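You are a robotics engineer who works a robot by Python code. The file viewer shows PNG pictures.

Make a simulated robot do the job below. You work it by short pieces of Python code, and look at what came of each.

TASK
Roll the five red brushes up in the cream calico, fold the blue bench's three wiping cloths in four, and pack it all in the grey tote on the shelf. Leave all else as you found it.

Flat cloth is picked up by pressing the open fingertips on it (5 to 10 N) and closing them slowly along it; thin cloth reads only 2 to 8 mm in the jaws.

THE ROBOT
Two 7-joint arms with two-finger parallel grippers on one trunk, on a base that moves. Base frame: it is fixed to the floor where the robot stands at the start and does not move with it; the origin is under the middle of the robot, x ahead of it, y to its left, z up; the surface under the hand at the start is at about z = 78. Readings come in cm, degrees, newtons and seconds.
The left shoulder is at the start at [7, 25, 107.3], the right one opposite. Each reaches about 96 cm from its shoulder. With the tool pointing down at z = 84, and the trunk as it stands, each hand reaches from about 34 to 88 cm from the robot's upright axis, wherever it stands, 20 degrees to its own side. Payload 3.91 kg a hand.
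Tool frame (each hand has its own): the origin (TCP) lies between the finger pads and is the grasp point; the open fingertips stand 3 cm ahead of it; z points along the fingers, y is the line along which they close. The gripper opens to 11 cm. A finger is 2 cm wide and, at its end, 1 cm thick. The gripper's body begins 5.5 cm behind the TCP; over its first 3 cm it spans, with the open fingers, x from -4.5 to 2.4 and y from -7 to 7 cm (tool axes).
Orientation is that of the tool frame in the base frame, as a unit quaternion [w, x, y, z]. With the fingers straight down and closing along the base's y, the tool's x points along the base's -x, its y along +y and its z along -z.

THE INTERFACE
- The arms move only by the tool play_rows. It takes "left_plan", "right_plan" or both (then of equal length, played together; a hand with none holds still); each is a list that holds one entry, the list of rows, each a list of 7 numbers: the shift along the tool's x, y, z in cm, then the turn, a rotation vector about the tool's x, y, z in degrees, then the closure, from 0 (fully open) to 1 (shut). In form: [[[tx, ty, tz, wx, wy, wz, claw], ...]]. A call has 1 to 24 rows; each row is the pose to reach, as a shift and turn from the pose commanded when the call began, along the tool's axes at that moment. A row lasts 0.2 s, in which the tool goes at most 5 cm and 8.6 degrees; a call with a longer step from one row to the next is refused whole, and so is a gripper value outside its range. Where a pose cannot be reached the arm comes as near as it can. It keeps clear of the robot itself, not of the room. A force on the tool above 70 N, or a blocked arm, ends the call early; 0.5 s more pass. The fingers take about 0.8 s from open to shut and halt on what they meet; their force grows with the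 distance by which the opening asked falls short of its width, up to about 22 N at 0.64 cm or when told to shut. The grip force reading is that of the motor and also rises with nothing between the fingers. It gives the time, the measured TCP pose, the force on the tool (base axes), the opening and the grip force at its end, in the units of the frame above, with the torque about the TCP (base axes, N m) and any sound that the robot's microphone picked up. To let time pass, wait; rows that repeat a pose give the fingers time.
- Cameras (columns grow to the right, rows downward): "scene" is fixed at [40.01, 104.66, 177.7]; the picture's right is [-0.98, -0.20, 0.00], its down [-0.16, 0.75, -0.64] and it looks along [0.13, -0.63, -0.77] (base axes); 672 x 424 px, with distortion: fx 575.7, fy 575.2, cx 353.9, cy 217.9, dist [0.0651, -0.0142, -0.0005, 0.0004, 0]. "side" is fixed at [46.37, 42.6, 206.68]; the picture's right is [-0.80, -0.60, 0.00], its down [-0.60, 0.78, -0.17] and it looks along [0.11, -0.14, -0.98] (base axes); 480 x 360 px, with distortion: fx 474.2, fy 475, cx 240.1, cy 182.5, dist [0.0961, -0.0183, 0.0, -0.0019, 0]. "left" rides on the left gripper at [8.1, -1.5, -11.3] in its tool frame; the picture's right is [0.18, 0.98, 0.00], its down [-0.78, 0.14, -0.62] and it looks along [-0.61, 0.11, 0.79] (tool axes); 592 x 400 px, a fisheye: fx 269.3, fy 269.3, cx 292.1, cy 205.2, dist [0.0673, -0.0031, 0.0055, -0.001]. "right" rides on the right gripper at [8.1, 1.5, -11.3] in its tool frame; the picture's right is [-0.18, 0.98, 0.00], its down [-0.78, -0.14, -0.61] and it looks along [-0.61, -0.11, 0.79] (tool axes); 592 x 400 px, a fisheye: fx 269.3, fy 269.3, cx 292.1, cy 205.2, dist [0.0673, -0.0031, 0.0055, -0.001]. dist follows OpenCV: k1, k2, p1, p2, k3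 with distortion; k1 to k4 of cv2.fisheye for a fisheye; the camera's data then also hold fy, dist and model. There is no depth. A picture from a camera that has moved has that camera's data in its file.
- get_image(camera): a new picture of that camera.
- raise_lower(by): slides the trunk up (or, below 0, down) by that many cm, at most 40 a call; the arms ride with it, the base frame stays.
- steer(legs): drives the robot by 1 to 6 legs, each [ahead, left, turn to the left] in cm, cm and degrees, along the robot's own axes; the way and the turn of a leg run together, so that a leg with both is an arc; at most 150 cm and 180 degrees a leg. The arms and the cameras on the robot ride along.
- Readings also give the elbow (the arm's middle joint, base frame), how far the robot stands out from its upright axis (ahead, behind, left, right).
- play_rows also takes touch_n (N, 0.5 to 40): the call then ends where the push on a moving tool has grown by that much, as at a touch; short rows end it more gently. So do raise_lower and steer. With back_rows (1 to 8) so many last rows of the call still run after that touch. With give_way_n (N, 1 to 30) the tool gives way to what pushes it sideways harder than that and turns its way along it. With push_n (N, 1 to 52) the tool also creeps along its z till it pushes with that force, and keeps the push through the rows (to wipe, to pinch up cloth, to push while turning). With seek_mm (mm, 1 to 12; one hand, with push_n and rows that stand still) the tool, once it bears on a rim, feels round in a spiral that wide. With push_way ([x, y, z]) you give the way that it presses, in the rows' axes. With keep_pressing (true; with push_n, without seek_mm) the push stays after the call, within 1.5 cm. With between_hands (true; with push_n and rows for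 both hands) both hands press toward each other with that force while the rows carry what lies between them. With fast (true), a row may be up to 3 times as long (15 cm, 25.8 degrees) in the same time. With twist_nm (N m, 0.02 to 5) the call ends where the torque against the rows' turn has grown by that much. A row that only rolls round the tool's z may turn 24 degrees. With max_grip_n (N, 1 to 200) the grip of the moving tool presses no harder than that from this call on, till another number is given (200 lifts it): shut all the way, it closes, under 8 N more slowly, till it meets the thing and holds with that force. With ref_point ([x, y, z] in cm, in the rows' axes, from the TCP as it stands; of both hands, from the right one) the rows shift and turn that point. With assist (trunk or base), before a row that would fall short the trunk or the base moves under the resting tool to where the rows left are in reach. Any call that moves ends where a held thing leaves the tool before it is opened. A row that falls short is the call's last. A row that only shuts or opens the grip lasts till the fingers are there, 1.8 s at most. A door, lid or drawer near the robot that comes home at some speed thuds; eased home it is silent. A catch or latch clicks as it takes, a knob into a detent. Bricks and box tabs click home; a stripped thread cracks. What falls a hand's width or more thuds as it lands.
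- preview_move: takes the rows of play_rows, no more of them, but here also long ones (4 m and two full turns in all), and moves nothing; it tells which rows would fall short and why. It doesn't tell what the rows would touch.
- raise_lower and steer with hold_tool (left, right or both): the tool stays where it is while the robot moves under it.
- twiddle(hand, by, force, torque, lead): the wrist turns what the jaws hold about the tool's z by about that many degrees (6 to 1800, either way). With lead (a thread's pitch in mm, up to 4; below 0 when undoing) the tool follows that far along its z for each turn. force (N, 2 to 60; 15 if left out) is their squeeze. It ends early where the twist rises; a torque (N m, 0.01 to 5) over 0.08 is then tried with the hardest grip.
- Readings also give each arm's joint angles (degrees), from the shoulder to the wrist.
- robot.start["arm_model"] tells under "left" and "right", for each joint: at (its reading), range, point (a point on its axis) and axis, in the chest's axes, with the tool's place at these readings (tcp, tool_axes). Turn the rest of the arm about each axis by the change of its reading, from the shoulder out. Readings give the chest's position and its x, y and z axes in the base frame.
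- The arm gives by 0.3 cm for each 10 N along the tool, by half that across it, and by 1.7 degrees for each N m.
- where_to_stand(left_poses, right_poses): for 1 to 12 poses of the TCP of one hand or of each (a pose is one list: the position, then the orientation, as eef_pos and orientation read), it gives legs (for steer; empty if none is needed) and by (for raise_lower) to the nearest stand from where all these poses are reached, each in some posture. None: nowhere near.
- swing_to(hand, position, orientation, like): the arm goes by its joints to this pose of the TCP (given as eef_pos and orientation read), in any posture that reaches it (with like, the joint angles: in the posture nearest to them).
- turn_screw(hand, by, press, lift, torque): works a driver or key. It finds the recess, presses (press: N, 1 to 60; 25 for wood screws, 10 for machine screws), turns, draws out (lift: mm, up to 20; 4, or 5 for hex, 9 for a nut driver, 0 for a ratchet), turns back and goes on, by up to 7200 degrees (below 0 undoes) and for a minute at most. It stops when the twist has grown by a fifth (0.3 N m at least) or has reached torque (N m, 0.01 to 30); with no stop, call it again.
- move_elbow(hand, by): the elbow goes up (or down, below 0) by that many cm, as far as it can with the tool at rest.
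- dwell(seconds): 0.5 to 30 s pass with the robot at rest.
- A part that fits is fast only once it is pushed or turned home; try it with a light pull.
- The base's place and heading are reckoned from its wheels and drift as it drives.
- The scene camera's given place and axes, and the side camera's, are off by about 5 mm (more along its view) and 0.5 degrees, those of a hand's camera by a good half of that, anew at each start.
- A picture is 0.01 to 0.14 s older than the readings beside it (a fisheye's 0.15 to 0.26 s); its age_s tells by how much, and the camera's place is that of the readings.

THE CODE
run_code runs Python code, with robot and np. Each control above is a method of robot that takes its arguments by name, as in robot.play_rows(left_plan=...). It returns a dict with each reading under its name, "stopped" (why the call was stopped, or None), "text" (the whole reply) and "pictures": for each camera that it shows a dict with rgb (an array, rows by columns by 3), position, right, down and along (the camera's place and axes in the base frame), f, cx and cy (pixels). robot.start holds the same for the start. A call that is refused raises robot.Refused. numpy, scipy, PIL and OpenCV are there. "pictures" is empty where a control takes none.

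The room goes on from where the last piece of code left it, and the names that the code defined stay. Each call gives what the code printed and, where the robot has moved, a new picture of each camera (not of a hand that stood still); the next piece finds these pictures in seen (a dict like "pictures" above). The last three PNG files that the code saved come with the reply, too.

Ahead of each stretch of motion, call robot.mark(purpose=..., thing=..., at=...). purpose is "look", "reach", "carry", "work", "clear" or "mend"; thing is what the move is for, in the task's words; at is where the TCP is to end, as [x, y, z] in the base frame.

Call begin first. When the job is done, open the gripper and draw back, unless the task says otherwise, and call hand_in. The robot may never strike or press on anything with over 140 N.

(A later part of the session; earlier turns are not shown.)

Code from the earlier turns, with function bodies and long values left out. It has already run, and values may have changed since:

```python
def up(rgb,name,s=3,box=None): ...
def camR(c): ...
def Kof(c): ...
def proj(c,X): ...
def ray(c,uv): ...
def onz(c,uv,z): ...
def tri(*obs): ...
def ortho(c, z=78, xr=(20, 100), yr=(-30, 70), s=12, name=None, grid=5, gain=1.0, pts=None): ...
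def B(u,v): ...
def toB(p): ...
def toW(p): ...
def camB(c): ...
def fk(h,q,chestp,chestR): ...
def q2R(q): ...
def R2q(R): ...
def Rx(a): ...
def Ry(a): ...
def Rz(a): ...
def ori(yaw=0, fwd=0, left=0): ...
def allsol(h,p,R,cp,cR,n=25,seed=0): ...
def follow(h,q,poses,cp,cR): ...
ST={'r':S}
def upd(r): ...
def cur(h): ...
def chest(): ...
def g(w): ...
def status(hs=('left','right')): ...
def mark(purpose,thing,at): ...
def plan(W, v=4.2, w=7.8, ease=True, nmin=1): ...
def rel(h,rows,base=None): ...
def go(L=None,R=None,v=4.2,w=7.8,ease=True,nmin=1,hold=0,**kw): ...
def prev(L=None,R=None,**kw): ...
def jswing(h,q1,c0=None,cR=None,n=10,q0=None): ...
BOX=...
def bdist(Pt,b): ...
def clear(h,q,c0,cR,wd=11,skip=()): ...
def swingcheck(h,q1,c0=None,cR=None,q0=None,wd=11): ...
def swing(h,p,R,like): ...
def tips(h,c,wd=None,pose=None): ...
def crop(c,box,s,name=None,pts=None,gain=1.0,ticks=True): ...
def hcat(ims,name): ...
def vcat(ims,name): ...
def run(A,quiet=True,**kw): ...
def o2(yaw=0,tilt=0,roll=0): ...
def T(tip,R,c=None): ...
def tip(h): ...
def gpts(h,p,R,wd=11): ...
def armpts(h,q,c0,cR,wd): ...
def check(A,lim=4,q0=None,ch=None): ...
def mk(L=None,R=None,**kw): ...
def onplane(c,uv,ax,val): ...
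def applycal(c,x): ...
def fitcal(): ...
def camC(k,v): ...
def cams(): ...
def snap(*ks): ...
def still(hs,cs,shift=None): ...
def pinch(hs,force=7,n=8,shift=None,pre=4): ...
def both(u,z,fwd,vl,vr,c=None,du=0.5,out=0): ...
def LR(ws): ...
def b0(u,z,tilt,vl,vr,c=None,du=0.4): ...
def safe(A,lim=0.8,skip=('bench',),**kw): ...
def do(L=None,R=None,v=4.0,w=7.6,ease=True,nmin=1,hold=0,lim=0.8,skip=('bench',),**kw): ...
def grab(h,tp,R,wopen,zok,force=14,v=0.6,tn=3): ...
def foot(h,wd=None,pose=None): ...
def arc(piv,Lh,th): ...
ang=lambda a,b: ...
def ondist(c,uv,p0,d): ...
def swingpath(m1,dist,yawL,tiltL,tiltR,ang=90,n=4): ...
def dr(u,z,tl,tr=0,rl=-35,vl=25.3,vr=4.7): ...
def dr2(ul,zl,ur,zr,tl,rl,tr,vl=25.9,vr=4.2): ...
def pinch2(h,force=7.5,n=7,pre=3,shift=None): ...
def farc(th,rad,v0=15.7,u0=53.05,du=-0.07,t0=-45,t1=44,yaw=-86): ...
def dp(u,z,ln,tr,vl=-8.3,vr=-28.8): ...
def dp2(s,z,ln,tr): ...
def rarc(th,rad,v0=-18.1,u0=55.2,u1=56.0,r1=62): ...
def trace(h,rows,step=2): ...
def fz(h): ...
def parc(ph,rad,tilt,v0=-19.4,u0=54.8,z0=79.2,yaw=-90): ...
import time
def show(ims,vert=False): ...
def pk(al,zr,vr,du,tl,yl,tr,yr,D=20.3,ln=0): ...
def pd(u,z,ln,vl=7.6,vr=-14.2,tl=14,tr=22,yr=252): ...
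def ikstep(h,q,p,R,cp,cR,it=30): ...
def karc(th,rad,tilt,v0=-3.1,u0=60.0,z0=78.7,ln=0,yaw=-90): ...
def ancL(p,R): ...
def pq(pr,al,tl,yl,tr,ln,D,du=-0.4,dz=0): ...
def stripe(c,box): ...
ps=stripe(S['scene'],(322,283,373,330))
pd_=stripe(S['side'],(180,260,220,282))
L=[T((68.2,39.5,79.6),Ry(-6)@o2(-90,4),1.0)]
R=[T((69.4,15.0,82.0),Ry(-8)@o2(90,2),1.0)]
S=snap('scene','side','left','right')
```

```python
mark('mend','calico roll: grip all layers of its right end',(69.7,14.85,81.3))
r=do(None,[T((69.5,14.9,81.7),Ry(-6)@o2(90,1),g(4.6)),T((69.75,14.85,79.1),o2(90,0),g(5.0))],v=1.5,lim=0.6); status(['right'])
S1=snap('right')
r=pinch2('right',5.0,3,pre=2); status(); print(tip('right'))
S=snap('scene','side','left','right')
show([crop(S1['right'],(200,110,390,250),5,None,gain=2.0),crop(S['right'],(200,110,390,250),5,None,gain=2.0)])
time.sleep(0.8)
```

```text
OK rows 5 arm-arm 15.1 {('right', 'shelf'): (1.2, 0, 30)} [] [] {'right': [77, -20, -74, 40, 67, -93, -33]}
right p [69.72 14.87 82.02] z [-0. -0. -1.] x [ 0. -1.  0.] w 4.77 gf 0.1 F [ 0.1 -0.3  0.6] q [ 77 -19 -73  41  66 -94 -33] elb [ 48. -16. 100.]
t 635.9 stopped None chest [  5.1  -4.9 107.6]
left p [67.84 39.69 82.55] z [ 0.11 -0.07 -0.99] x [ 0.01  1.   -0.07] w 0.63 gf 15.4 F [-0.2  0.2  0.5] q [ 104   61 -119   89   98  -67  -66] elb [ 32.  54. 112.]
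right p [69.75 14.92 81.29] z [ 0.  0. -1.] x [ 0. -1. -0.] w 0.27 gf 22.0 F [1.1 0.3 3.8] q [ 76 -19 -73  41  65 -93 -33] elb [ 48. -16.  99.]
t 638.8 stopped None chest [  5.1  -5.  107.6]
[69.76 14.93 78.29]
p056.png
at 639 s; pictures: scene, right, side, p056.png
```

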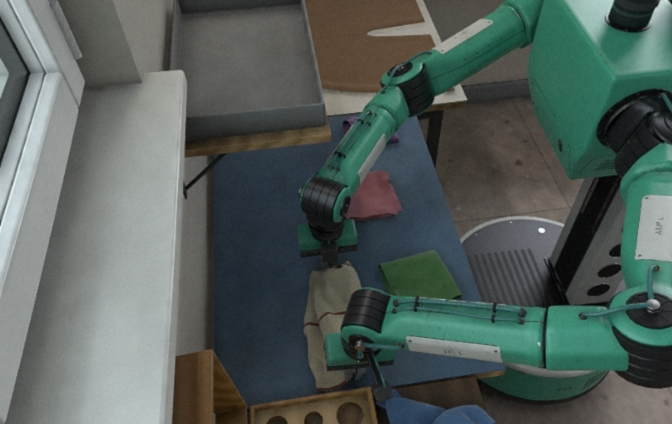

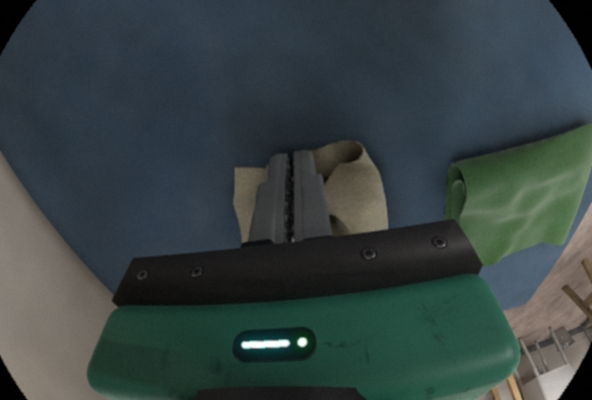

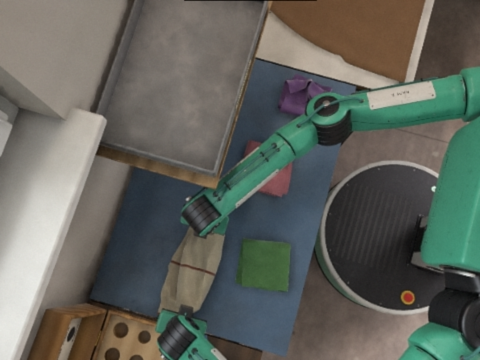

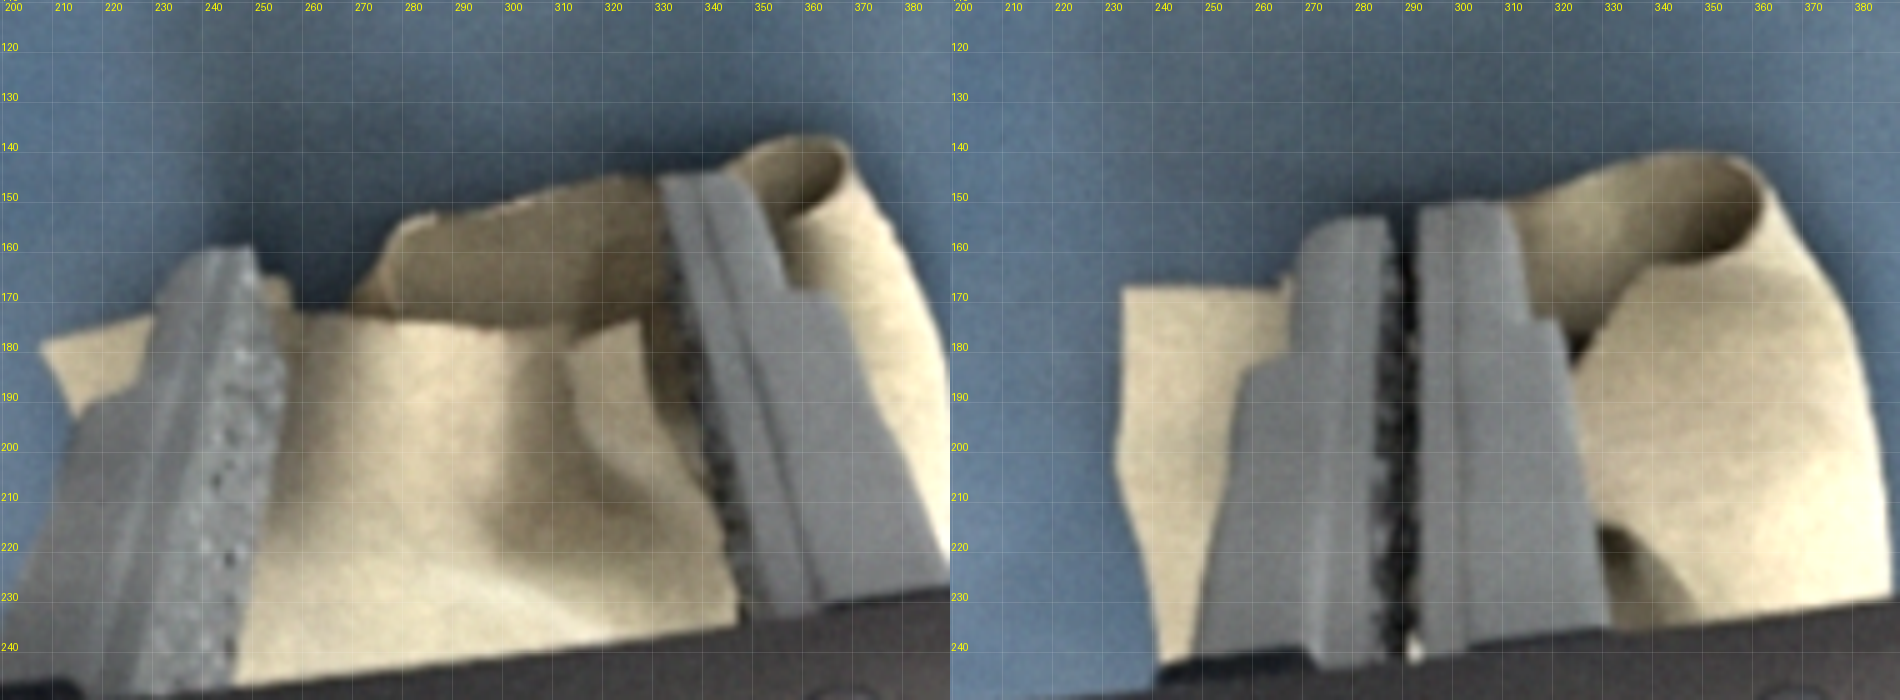

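```python
mark('carry','calico roll with the brushes',(67,27.2,86))
L=[T((67.6,39.3,83.0),Ry(-14)@o2(-90,7),1.0)]
R=[T((68.4,15.0,83.2),Ry(-15)@o2(90,8),1.0)]
r=do(L,R,v=1.0,hold=2,lim=0.6); status()
S=snap('scene','side','left','right')
show([crop(S['right'],(200,90,390,250),5,None,gain=2.0),crop(S['scene'],(290,220,400,400),4.4,None,gain=1.5),crop(S['side'],(135,195,255,345),5,None,gain=1.3)])
time.sleep(0.8)
```

```text
OK rows 9 arm-arm 15.5 {('left', 'brown'): (2.5, 0, 20), ('right', 'shelf'): (1.1, 5, 30)} [] [] {'left': [107, 67, -117, 95, 96, -62, -65], 'right': [75, -9, -74, 67, 58, -88, -20]}
left p [66.92 39.68 85.87] z [ 0.24 -0.12 -0.96] x [ 0.03  0.99 -0.12] w 0.63 gf 15.1 F [ 0.  -0.2 -0.6] q [ 108   67 -118   95   96  -63  -65] elb [ 29.  56. 112.]
right p [67.62 14.49 85.87] z [ 0.26  0.14 -0.96] x [ 0.03 -0.99 -0.13] w 0.27 gf 22.0 F [-0.3  0.   0.3] q [ 75  -8 -74  68  57 -89 -19] elb [ 50. -23.  98.]
t 640.7 stopped None chest [  5.1  -5.  107.4]
p057.png
at 643 s; pictures: scene, right, left, side
```

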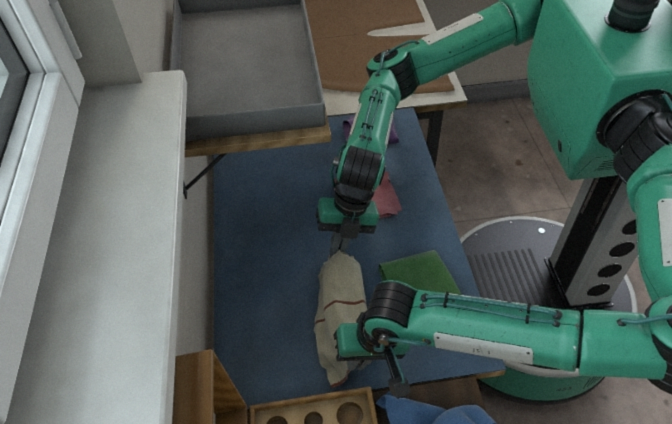

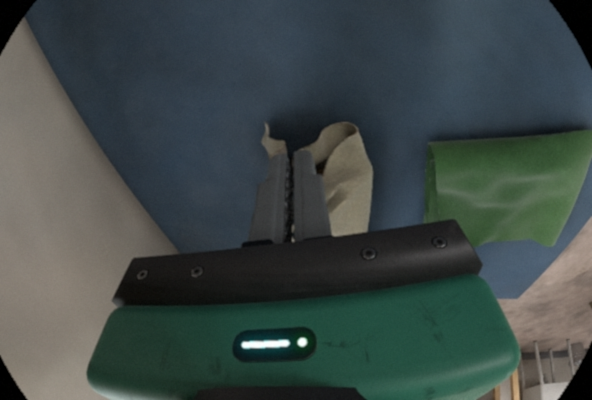

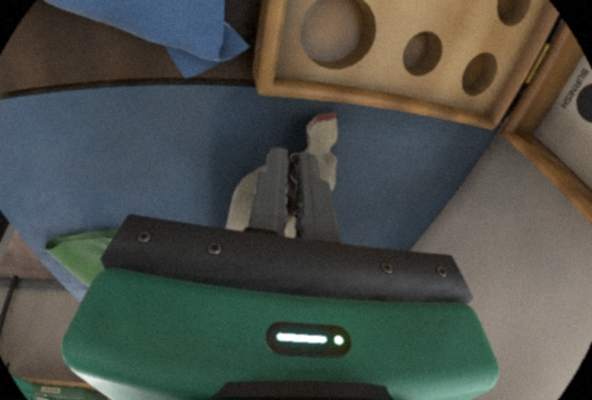

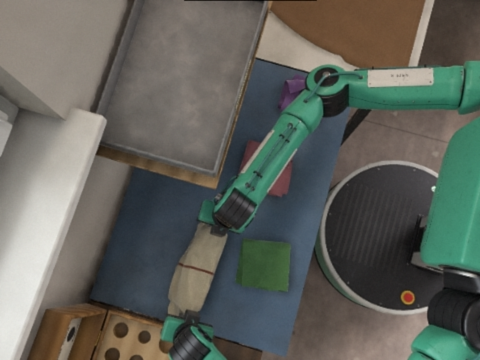

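View /workdir/runs/start0/p057.png

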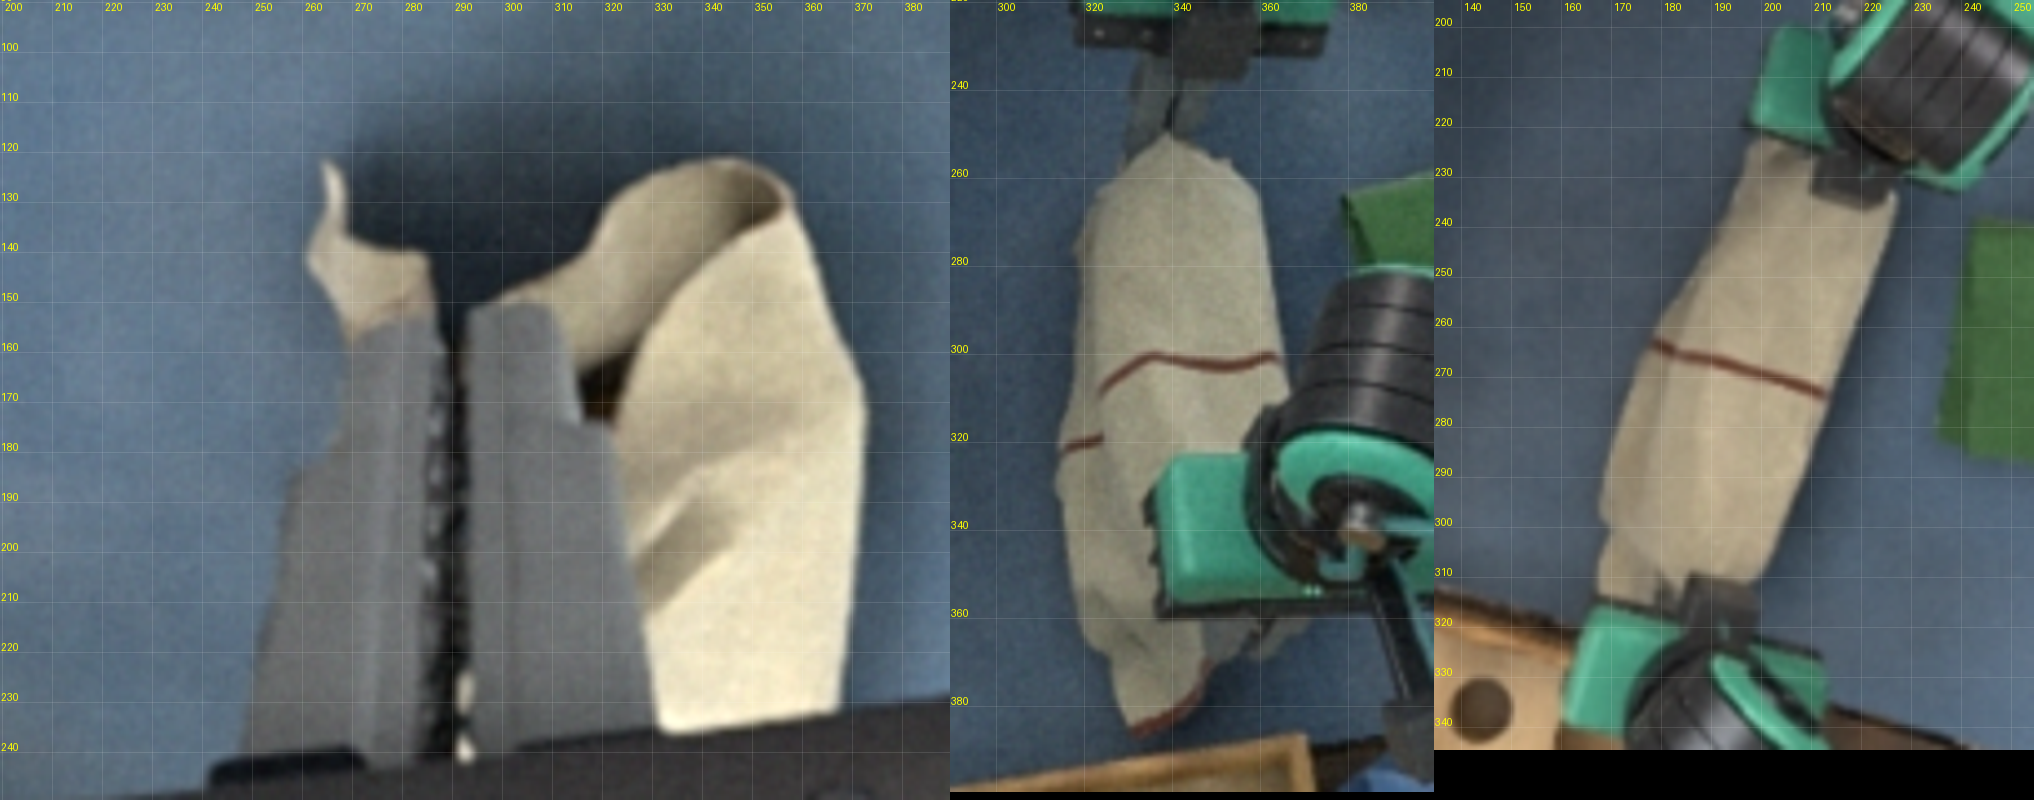

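```python
L=[T((65.8,39.0,87.0),Ry(-24)@o2(-90,8),1.0),T((61,37.6,91.0),Ry(-24)@o2(-90,8),1.0)]
R=[T((66.4,14.9,88.2),Ry(-25)@o2(90,9),1.0),T((61.6,13.5,92.6),Ry(-24)@o2(90,9),1.0)]
mark('carry','calico roll with the brushes',(60,25.5,94.5))
r=do(L,R,v=1.5,hold=1,lim=0.8); status()
S=snap('scene','side','left','right')
show([crop(S['right'],(200,70,390,250),4.4,None,gain=2.0),crop(S['left'],(200,70,390,250),4.4,None,gain=1.6),crop(S['side'],(160,195,280,345),5,None,gain=1.3)])
time.sleep(0.8)
```

```text
OK rows 11 arm-arm 17.8 {('left', 'brown'): (2.8, 0, 20), ('right', 'shelf'): (1.2, 0, 30)} [] [] {'left': [117, 80, -115, 114, 89, -66, -58], 'right': [80, -5, -72, 89, 56, -98, -7]}
left p [59.76 38.   93.69] z [ 0.4  -0.13 -0.91] x [ 0.05  0.99 -0.12] w 0.63 gf 15.2 F [ 0.1 -0.3 -0.3] q [ 116   81 -113  115   88  -67  -57] elb [ 20.  59. 110.]
right p [60.45 13.08 95.29] z [ 0.4   0.16 -0.9 ] x [ 0.06 -0.99 -0.14] w 0.27 gf 21.5 F [-0.3 -0.2  0.1] q [ 80  -4 -72  90  56 -98  -7] elb [ 51. -25. 101.]
t 646.2 stopped None chest [  5.1  -5.  107.5]
p058.png
at 648 s; pictures: scene, right, left, side
```

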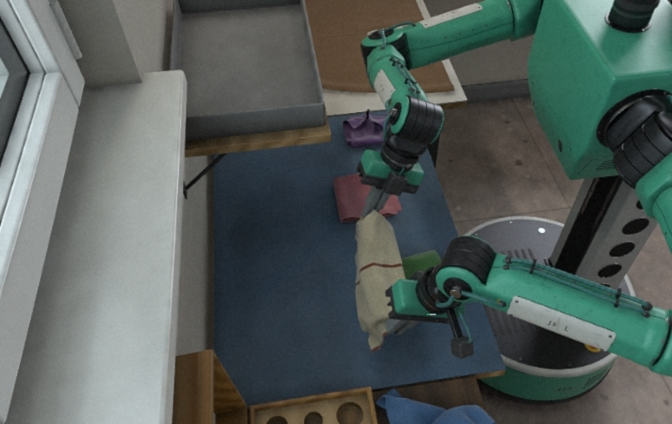

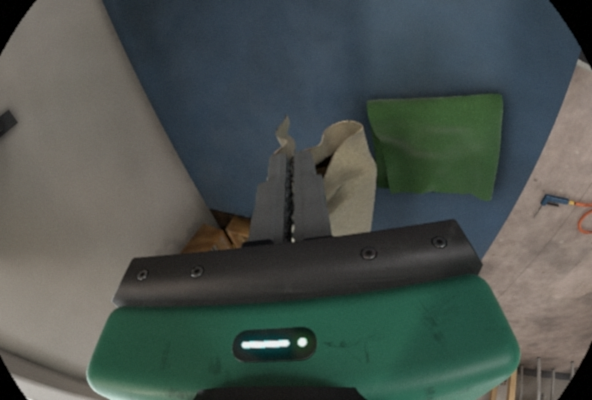

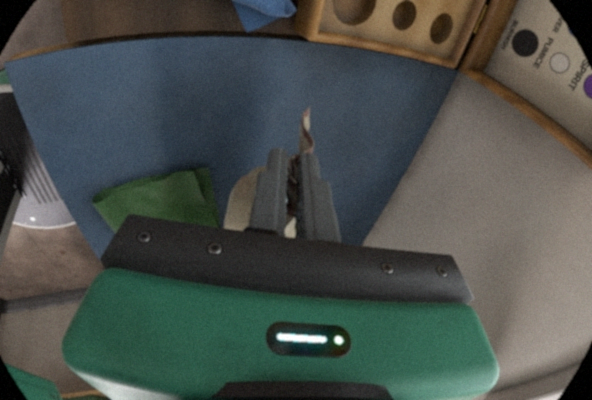

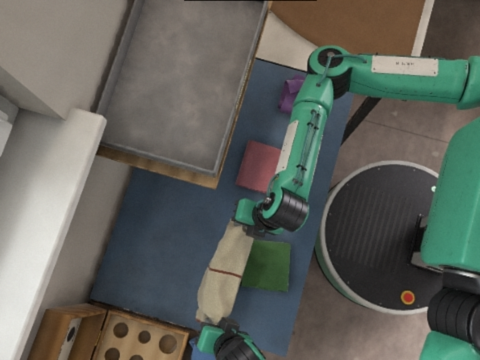

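```python
c0,cR=chest(); m=99
for h in('left','right'):
    G,rr=armpts(h,np.array(ST['r'][h+'_joint angles'],float),c0,cR,0.5)
    for dz in np.arange(0,28,1.):
        for k in('shelf','tote','sill','lid'): m=min(m,(bdist(G+[0,0,dz],BOX[k])-rr).min())
print('min clearance while rising',m)
if m>1.5:
    mark('carry','calico roll with the brushes',(60,25.5,121.5))
    r=upd(robot.raise_lower(by=27)); print(r['stopped']); status()
    def cr(ul,vl,zl,ln,dz=1.6):
        return T((ul,vl,zl),Ry(-ln)@o2(-90,8),1.0),T((ul+0.6,vl-24.1,zl+dz),Ry(-ln)@o2(90,9),1.0)
    L,R=LR([cr(60,30,123.5,22),cr(62,10,125,22),cr(71,0.5,125,24),cr(80,-0.5,121.5,27)])
    A=mk(L,R,v=2.6); ok=safe(A,1.5)
    L2,R2=LR([cr(60,30,123.5,22),cr(62,10,125,22),cr(71,0.5,125,24),cr(80,-0.5,121.5,27),cr(81.5,-0.5,118.5,28),cr(88,-0.5,113.3,30,0)])
    safe(mk(L2,R2,v=2.6))
```

```text
min clearance while rising 3.593922070242513
None
left p [ 59.86  38.05 120.59] z [ 0.4  -0.13 -0.91] x [ 0.05  0.99 -0.12] w 0.63 gf 14.8 F [-0.3  0.  -0.5] q [ 117   81 -114  115   88  -66  -57] elb [ 20.  59. 138.]
right p [ 60.52  13.09 122.23] z [ 0.4   0.16 -0.9 ] x [ 0.06 -0.99 -0.14] w 0.27 gf 22.4 F [-0.3 -0.2  0.2] q [ 80  -4 -72  90  56 -98  -7] elb [ 51. -26. 128.]
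t 652.2 stopped None chest [  5.2  -4.9 134.5]
OK rows 22 arm-arm 18.0 {} [] [] {'left': [108, 21, -107, 81, 88, -61, -29], 'right': [78, 34, -58, 85, 65, -87, -49]}
NOT OK rows 27 arm-arm 18.0 {('left', 'shelf'): (0.7, 26, 20), ('left', 'tote'): (-2.3, 25, 22), ('left', 'sill'): (2.3, 26, 15), ('right', 'shelf'): (0.7, 26, 24), ('right', 'tote'): (-2.2, 25, 20), ('right', 'brR0'): (2.7, 26, 24), ('right', 'brR1'): (2.7, 26, 24), ('right', 'brR2'): (2.7, 26, 24)} [] [] {'left': [98, 14, -109, 64, 85, -53, -37], 'right': [73, 27, -61, 68, 59, -73, -58]}
at 652 s; pictures: scene, right, left, side
```

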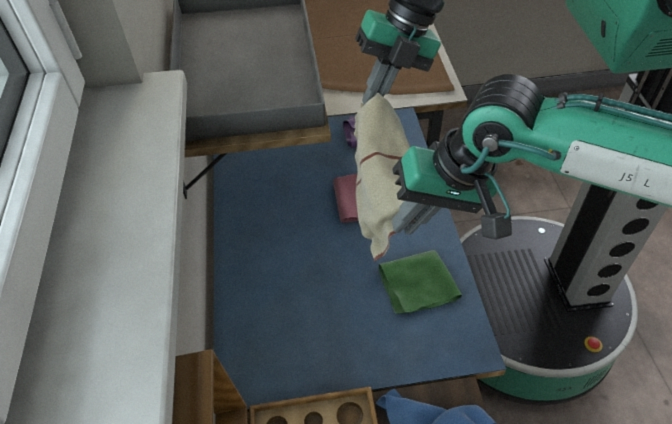

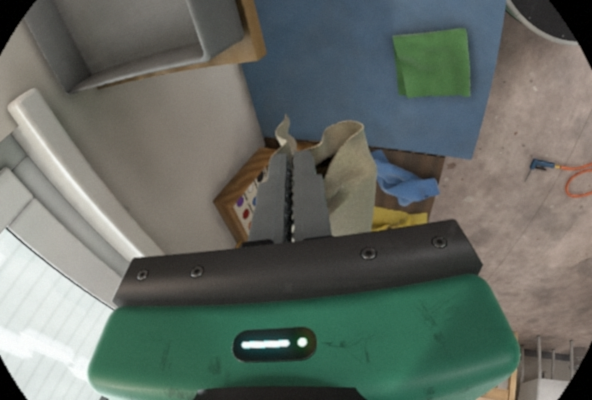

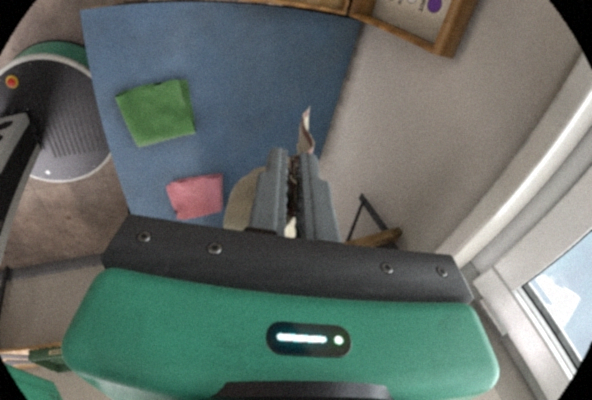

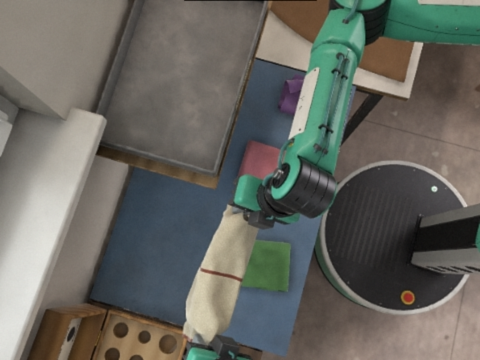

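```python
r=run(A); status()
S=snap('scene','side','left','right')
show([crop(S['right'],(0,0,592,300),1.7,None,gain=1.5),crop(S['left'],(0,0,592,300),1.7,None,gain=1.4)])
time.sleep(0.8)
```

```text
left p [ 78.43  -0.24 124.4 ] z [ 0.45 -0.14 -0.88] x [ 0.07  0.99 -0.13] w 0.63 gf 14.8 F [-0.  -0.4 -1.1] q [ 109   22 -108   83   88  -61  -28] elb [ 48.  32. 146.]
right p [ 79.22 -25.19 125.8 ] z [ 0.45  0.16 -0.88] x [ 0.07 -0.99 -0.14] w 0.27 gf 21.9 F [-0.6 -0.6  0.2] q [ 81  36 -64  86  68 -85 -47] elb [ 45. -52. 130.]
t 658.3 stopped None chest [  5.3  -5.3 134.4]
p059.png
at 659 s; pictures: scene, right, left, side
```

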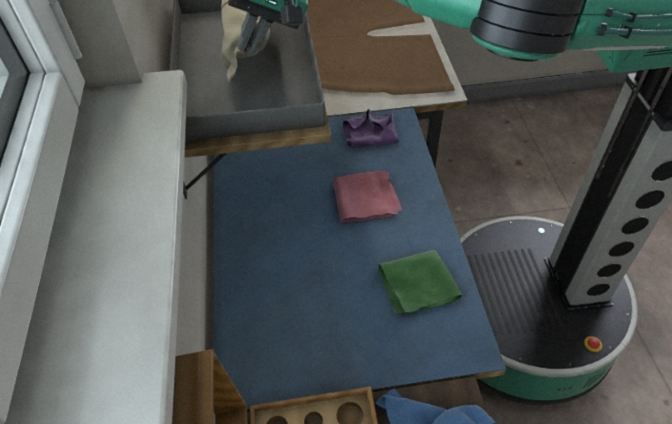

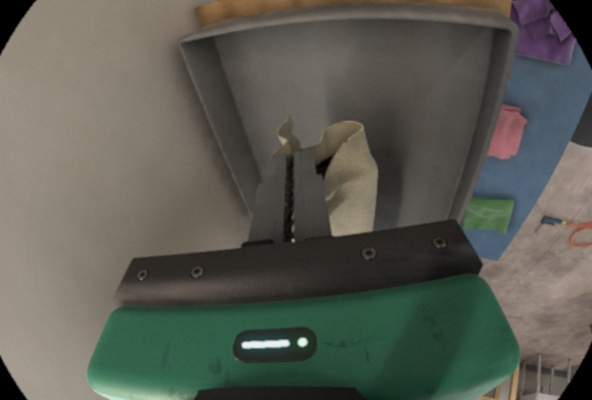

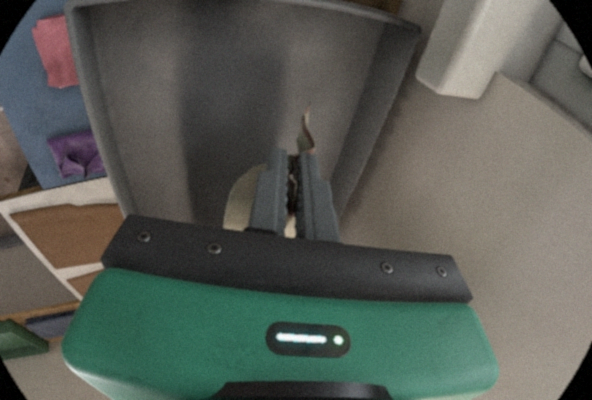

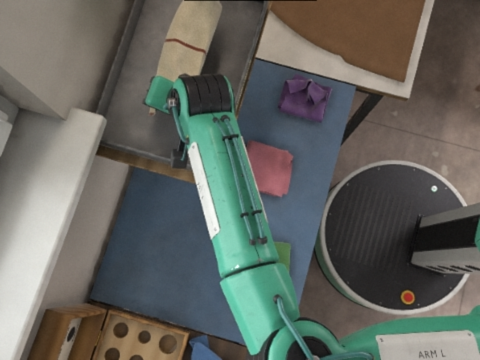

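```python
for n,uv in [('rim back right',(181,43)),('rim front right',(515,22)),('rim right mid',(340,17)),('rim back mid',(215,140)),('rim front mid',(490,130))]:
    print(n,np.round(onz(S['right'],uv,116.2),1))
for n,uv in [('floor back right',(222,60)),('floor front right',(490,58)),('floor back',(255,170))]:
    print(n,np.round(onz(S['right'],uv,112),1))
for n,uv in [('rim back left',(421,28)),('rim front left',(70,4)),('rim back mid',(378,135)),('rim front mid',(100,140))]:
    print(n,np.round(onz(S['left'],uv,116.2),1))
print('tail tip L',tri((S['left'],(308,103)),(S['scene'],(231,80)),(S['side'],(151,114))))
show([ortho(S['right'],116.2,(64,98),(-36,12),16,None,2,1.7),ortho(S['left'],116.2,(64,98),(-36,12),16,None,2,1.5)])
time.sleep(0.8)
```

```text
rim back right [ 93.6 -31.5 116.2]
rim front right [ 68.8 -32.2 116.2]
rim right mid [ 79.  -31.8 116.2]
rim back mid [ 94.3 -20.5 116.2]
rim front mid [ 68.8 -25.  116.2]
floor back right [ 93.4 -28.1 112. ]
floor front right [ 69.  -28.7 112. ]
floor back [ 94.  -12.5 112. ]
rim back left [ 92.8   8.2 116.2]
rim front left [ 68.5   8.1 116.2]
rim back mid [ 92.8  -3.1 116.2]
rim front mid [ 68.5  -0.2 116.2]
tail tip L (array([ 83.27,   0.85, 116.97]), [0.32, 0.17, 0.28])
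p060.png
at 659 s; pictures: p060.png
```

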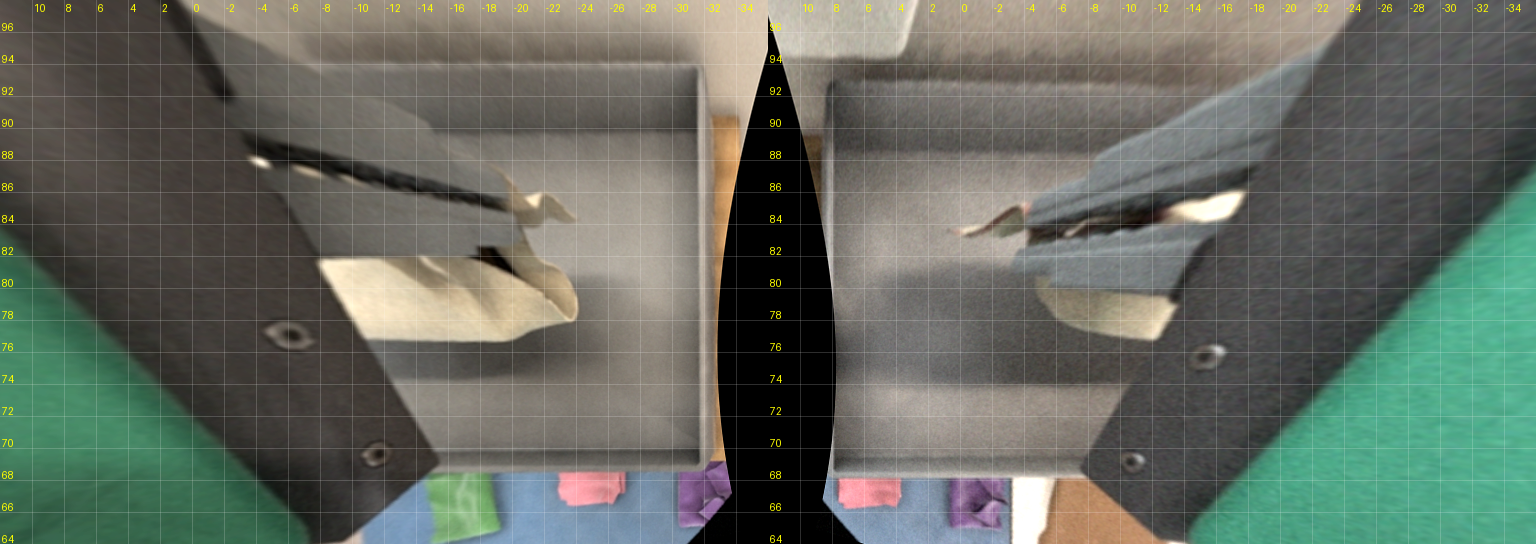

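```python
del BOX['tote']
BOX['shelf']=((66.8,-36,109.4),(95,10.4,111.8))
BOX['toteF']=((67.6,-32,112),(69.2,8.8,116.5)); BOX['toteB']=((92.6,-32,112),(94,8.8,116.5))
BOX['toteL']=((67.6,7.7,112),(94,8.8,116.5)); BOX['toteR']=((67.6,-32,112),(94,-30.6,116.5))
L,R=LR([cr(79.3,-0.8,118.6,20,1.2),cr(83.5,-1,115.8,24,0.8),cr(88.8,-1,113.9,29,0.3)])
mark('carry','calico roll into the grey tote',(87.6,-13,116.6))
r=do(L,R,v=1.4,lim=0.6,skip=('bench',),touch_n=8); status(); print(tip('left'),tip('right'))
S=snap('scene','side','left','right')
show([crop(S['right'],(150,40,450,260),3,None,gain=1.7),crop(S['left'],(150,40,450,260),3,None,gain=1.6)])
show([crop(S['side'],(90,0,260,180),4.5,None,gain=1.3),crop(S['scene'],(165,0,335,130),6,None,gain=1.5)])
time.sleep(0.8)
```

```text
OK rows 12 arm-arm 18.0 {('left', 'shelf'): (1.5, 11, 20), ('left', 'sill'): (2.8, 11, 15), ('left', 'toteB'): (2.9, 11, 24), ('right', 'shelf'): (1.8, 11, 24), ('right', 'toteB'): (2.3, 11, 20), ('right', 'toteR'): (2.8, 11, 15)} [] [] {'left': [98, 13, -109, 61, 88, -54, -40], 'right': [77, 27, -67, 65, 64, -72, -58]}
left p [ 87.35  -0.5  116.52] z [ 0.48 -0.14 -0.87] x [ 0.07  0.99 -0.12] w 0.63 gf 15.4 F [-0.3  0.1 -0.5] q [  98   14 -109   62   88  -54  -39] elb [ 51.  27. 140.]
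right p [ 88.   -25.56 116.83] z [ 0.48  0.15 -0.87] x [ 0.08 -0.99 -0.13] w 0.27 gf 22.2 F [-0.8 -0.7  0.5] q [ 77  27 -65  66  63 -73 -58] elb [ 47. -47. 127.]
t 665.5 stopped None chest [  5.4  -5.3 134.5]
[ 88.78  -0.93 113.92] [ 89.42 -25.1  114.23]
p061.png
p062.png
at 666 s; pictures: scene, right, left, side, p061.png, p062.png
```

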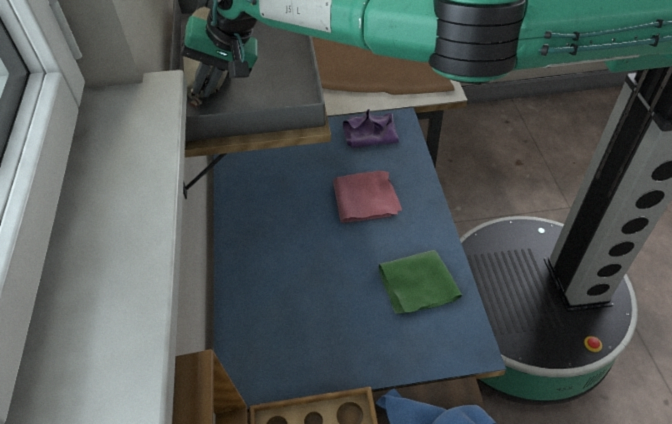

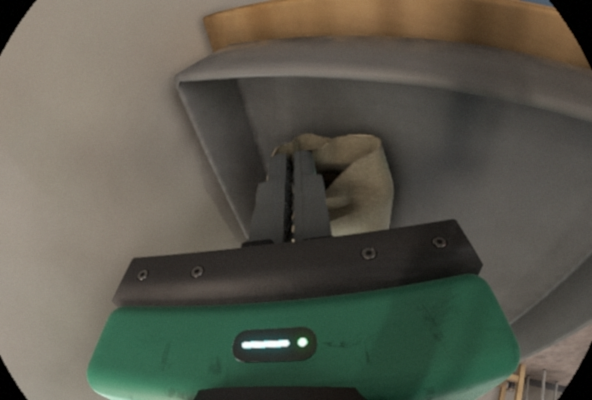

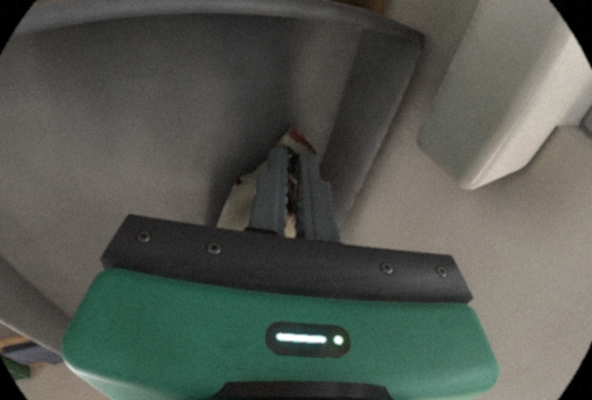

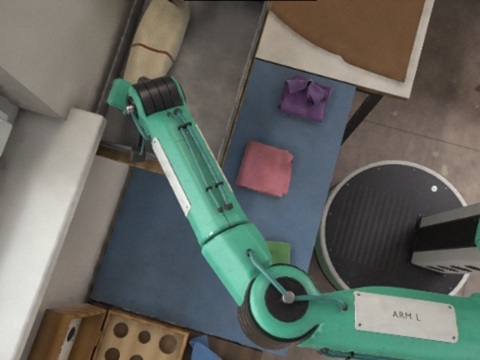

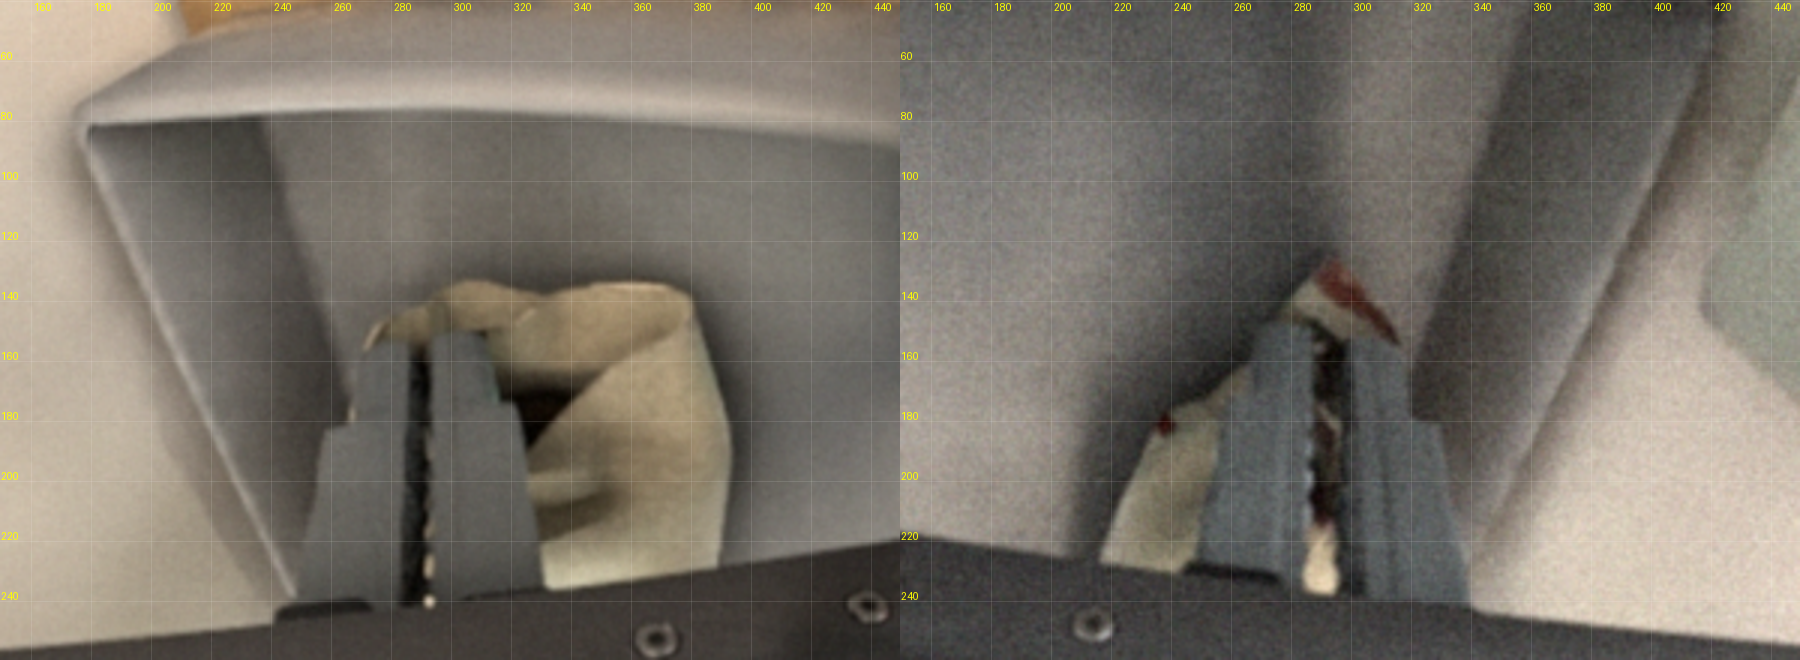

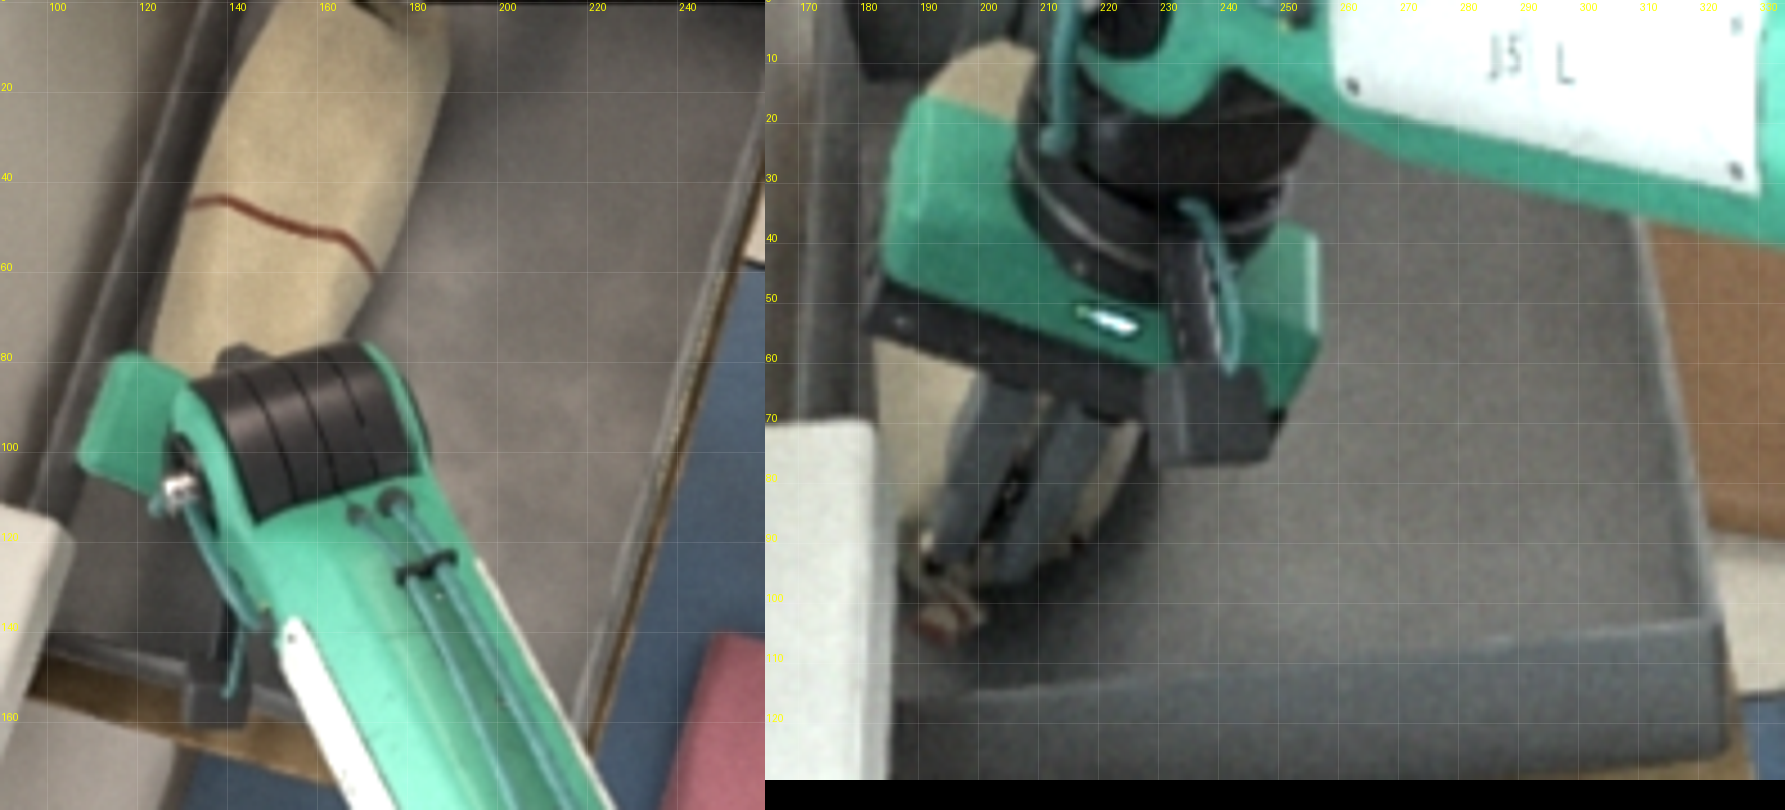

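```python
mark('clear','calico roll',(84,-13,123))
L=[T((88.8,-1,113.5),Ry(-29)@o2(-90,8),g(2.3)),T((87.4,1.0,115.5),Ry(-29)@o2(-90,8),g(2.4)),T((83.5,2,121),Ry(-28)@o2(-88,8),g(3))]
R=[T((89.4,-25.1,113.7),Ry(-29)@o2(90,9),g(2.3)),T((88.0,-27.0,115.7),Ry(-29)@o2(90,9),g(2.4)),T((84,-27,121),Ry(-28)@o2(88,9),g(3))]
r=do(L,R,v=[0.4,1.5,3],lim=0.6)
S1=snap('left','right')
mark('reach','purple wiping cloth (right hand), green wiping cloth (left hand)',(54.3,-22,86))
L=[T((68,9,124),Ry(-22)@o2(-62,4),g(4)),T((56,15,117),Ry(-10)@o2(-28,0),g(4)),T((53,16.5,100),o2(0,0),g(4)),T((52.6,16.6,85),o2(10,0),g(4))]
R=[T((68,-25,124),Ry(-22)@o2(62,4),g(4)),T((56,-23,117),Ry(-10)@o2(30,0),g(4)),T((54.3,-22,100),o2(6,0),g(4)),T((54.3,-22,84),o2(0,0),g(4))]
r=do(L,R,v=4.2,lim=1.5); status()
S=snap('scene','side','left','right')
show([crop(S1['right'],(150,0,450,260),3,None,gain=1.7),crop(S1['left'],(150,0,450,260),3,None,gain=1.6)])
show([ortho(S['side'],114,(64,98),(-34,12),19,None,2,1.3),ortho(S['scene'],114,(64,98),(-34,12),19,None,2,1.5)])
show([ortho(S['left'],78.8,(42,64),(8,32),34,None,1,1.5),ortho(S['right'],79.2,(43,65),(-36,-12),34,None,1,1.6)])
time.sleep(0.8)
```

```text
NOT OK rows 7 arm-arm 18.0 {('left', 'shelf'): (0.5, 1, 20), ('left', 'sill'): (1.9, 3, 15), ('left', 'toteB'): (1.9, 1, 24), ('right', 'shelf'): (0.7, 1, 24), ('right', 'wall'): (2.7, 1, 20), ('right', 'brR0'): (2.6, 1, 24), ('right', 'brR1'): (2.5, 1, 24), ('right', 'brR2'): (2.5, 1, 24), ('right', 'toteB'): (1.3, 1, 20), ('right', 'toteR'): (2.4, 2, 15)} [] [] {'left': [106, 22, -108, 77, 89, -59, -32], 'right': [79, 34, -63, 79, 66, -81, -51]}
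Traceback (most recent call last):
  File "code242", line 4, in <module>
    r=do(L,R,v=[0.4,1.5,3],lim=0.6)
  File "code52", line 26, in do
    if not safe(A,lim,skip): raise RuntimeError('path check failed')
                             ^^^^^^^^^^^^^^^^^^^^^^^^^^^^^^^^^^^^^^^
RuntimeError: path check failed
at 666 s; pictures: none, as the robot has not moved
```

```python
mark('clear','calico roll',(84,-13,123))
L=[T((88.8,-1,113.9),Ry(-29)@o2(-90,8),g(2.3)),T((87.4,1.0,115.7),Ry(-29)@o2(-90,8),g(2.4)),T((83.5,2,121),Ry(-28)@o2(-88,8),g(3))]
R=[T((89.4,-25.1,114.1),Ry(-29)@o2(90,9),g(2.3)),T((88.0,-27.0,115.9),Ry(-29)@o2(90,9),g(2.4)),T((84,-27,121),Ry(-28)@o2(88,9),g(3))]
A=mk(L,R,v=[0.4,1.5,3])
for h,W_ in(('left',L),('right',R)): A[h]=[W_[0]]+A[h]
assert safe(A,0.6); r=run(A)
S1=snap('left','right')
mark('reach','purple wiping cloth (right hand), green wiping cloth (left hand)',(54.3,-22,87))
L=[T((68,9,124),Ry(-22)@o2(-62,4),g(4)),T((56,15,117),Ry(-10)@o2(-28,0),g(4)),T((53,16.5,100),o2(0,0),g(4)),T((52.6,16.6,85),o2(10,0),g(4))]
R=[T((68,-25,124),Ry(-22)@o2(62,4),g(4)),T((56,-23,117),Ry(-10)@o2(30,0),g(4)),T((54.3,-22,100),o2(6,0),g(4)),T((54.3,-22,84),o2(0,0),g(4))]
r=do(L,R,v=4.2,lim=1.5); status()
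S=snap('scene','side','left','right')
show([crop(S1['right'],(150,0,450,260),3,None,gain=1.7),crop(S1['left'],(150,0,450,260),3,None,gain=1.6)])
show([ortho(S['side'],114,(64,98),(-34,12),19,None,2,1.3),ortho(S['scene'],114,(64,98),(-34,12),19,None,2,1.5)])
show([ortho(S['left'],78.8,(42,64),(8,32),34,None,1,1.5),ortho(S['right'],79.2,(43,65),(-36,-12),34,None,1,1.6)])
time.sleep(0.8)
```

```text
OK rows 8 arm-arm 18.0 {('left', 'shelf'): (0.9, 0, 20), ('left', 'sill'): (1.9, 3, 15), ('left', 'toteB'): (1.9, 0, 24), ('right', 'shelf'): (1.1, 0, 24), ('right', 'wall'): (2.6, 0, 20), ('right', 'brR0'): (2.9, 0, 24), ('right', 'brR1'): (2.9, 0, 24), ('right', 'brR2'): (2.9, 0, 24), ('right', 'toteB'): (1.2, 0, 20), ('right', 'toteR'): (2.6, 4, 24)} [] [] {'left': [106, 22, -108, 77, 89, -59, -32], 'right': [79, 34, -63, 79, 66, -81, -51]}
OK rows 18 arm-arm 23.2 {} [] [] {'left': [83, 41, -126, 107, 70, -53, 85], 'right': [44, 37, -74, 102, 52, -84, 61]}
left p [52.75 16.72 87.92] z [ 0.  0. -1.] x [-0.99 -0.17 -0.  ] w 3.97 gf 0.0 F [-0.1  0.   0.2] q [  82   42 -124  107   69  -55   84] elb [ 42.  45. 129.]
right p [ 54.23 -21.8   87.04] z [-0. -0. -1.] x [-1.    0.01  0.  ] w 4.03 gf 0.1 F [-0.1 -0.4  0.3] q [ 52  39 -84 102  57 -79  65] elb [ 37. -54. 115.]
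t 673.1 stopped None chest [  5.2  -5.2 134.4]
p063.png
p064.png
p065.png
at 673 s; pictures: scene, right, left, side, p063.png, p064.png, p065.png
```

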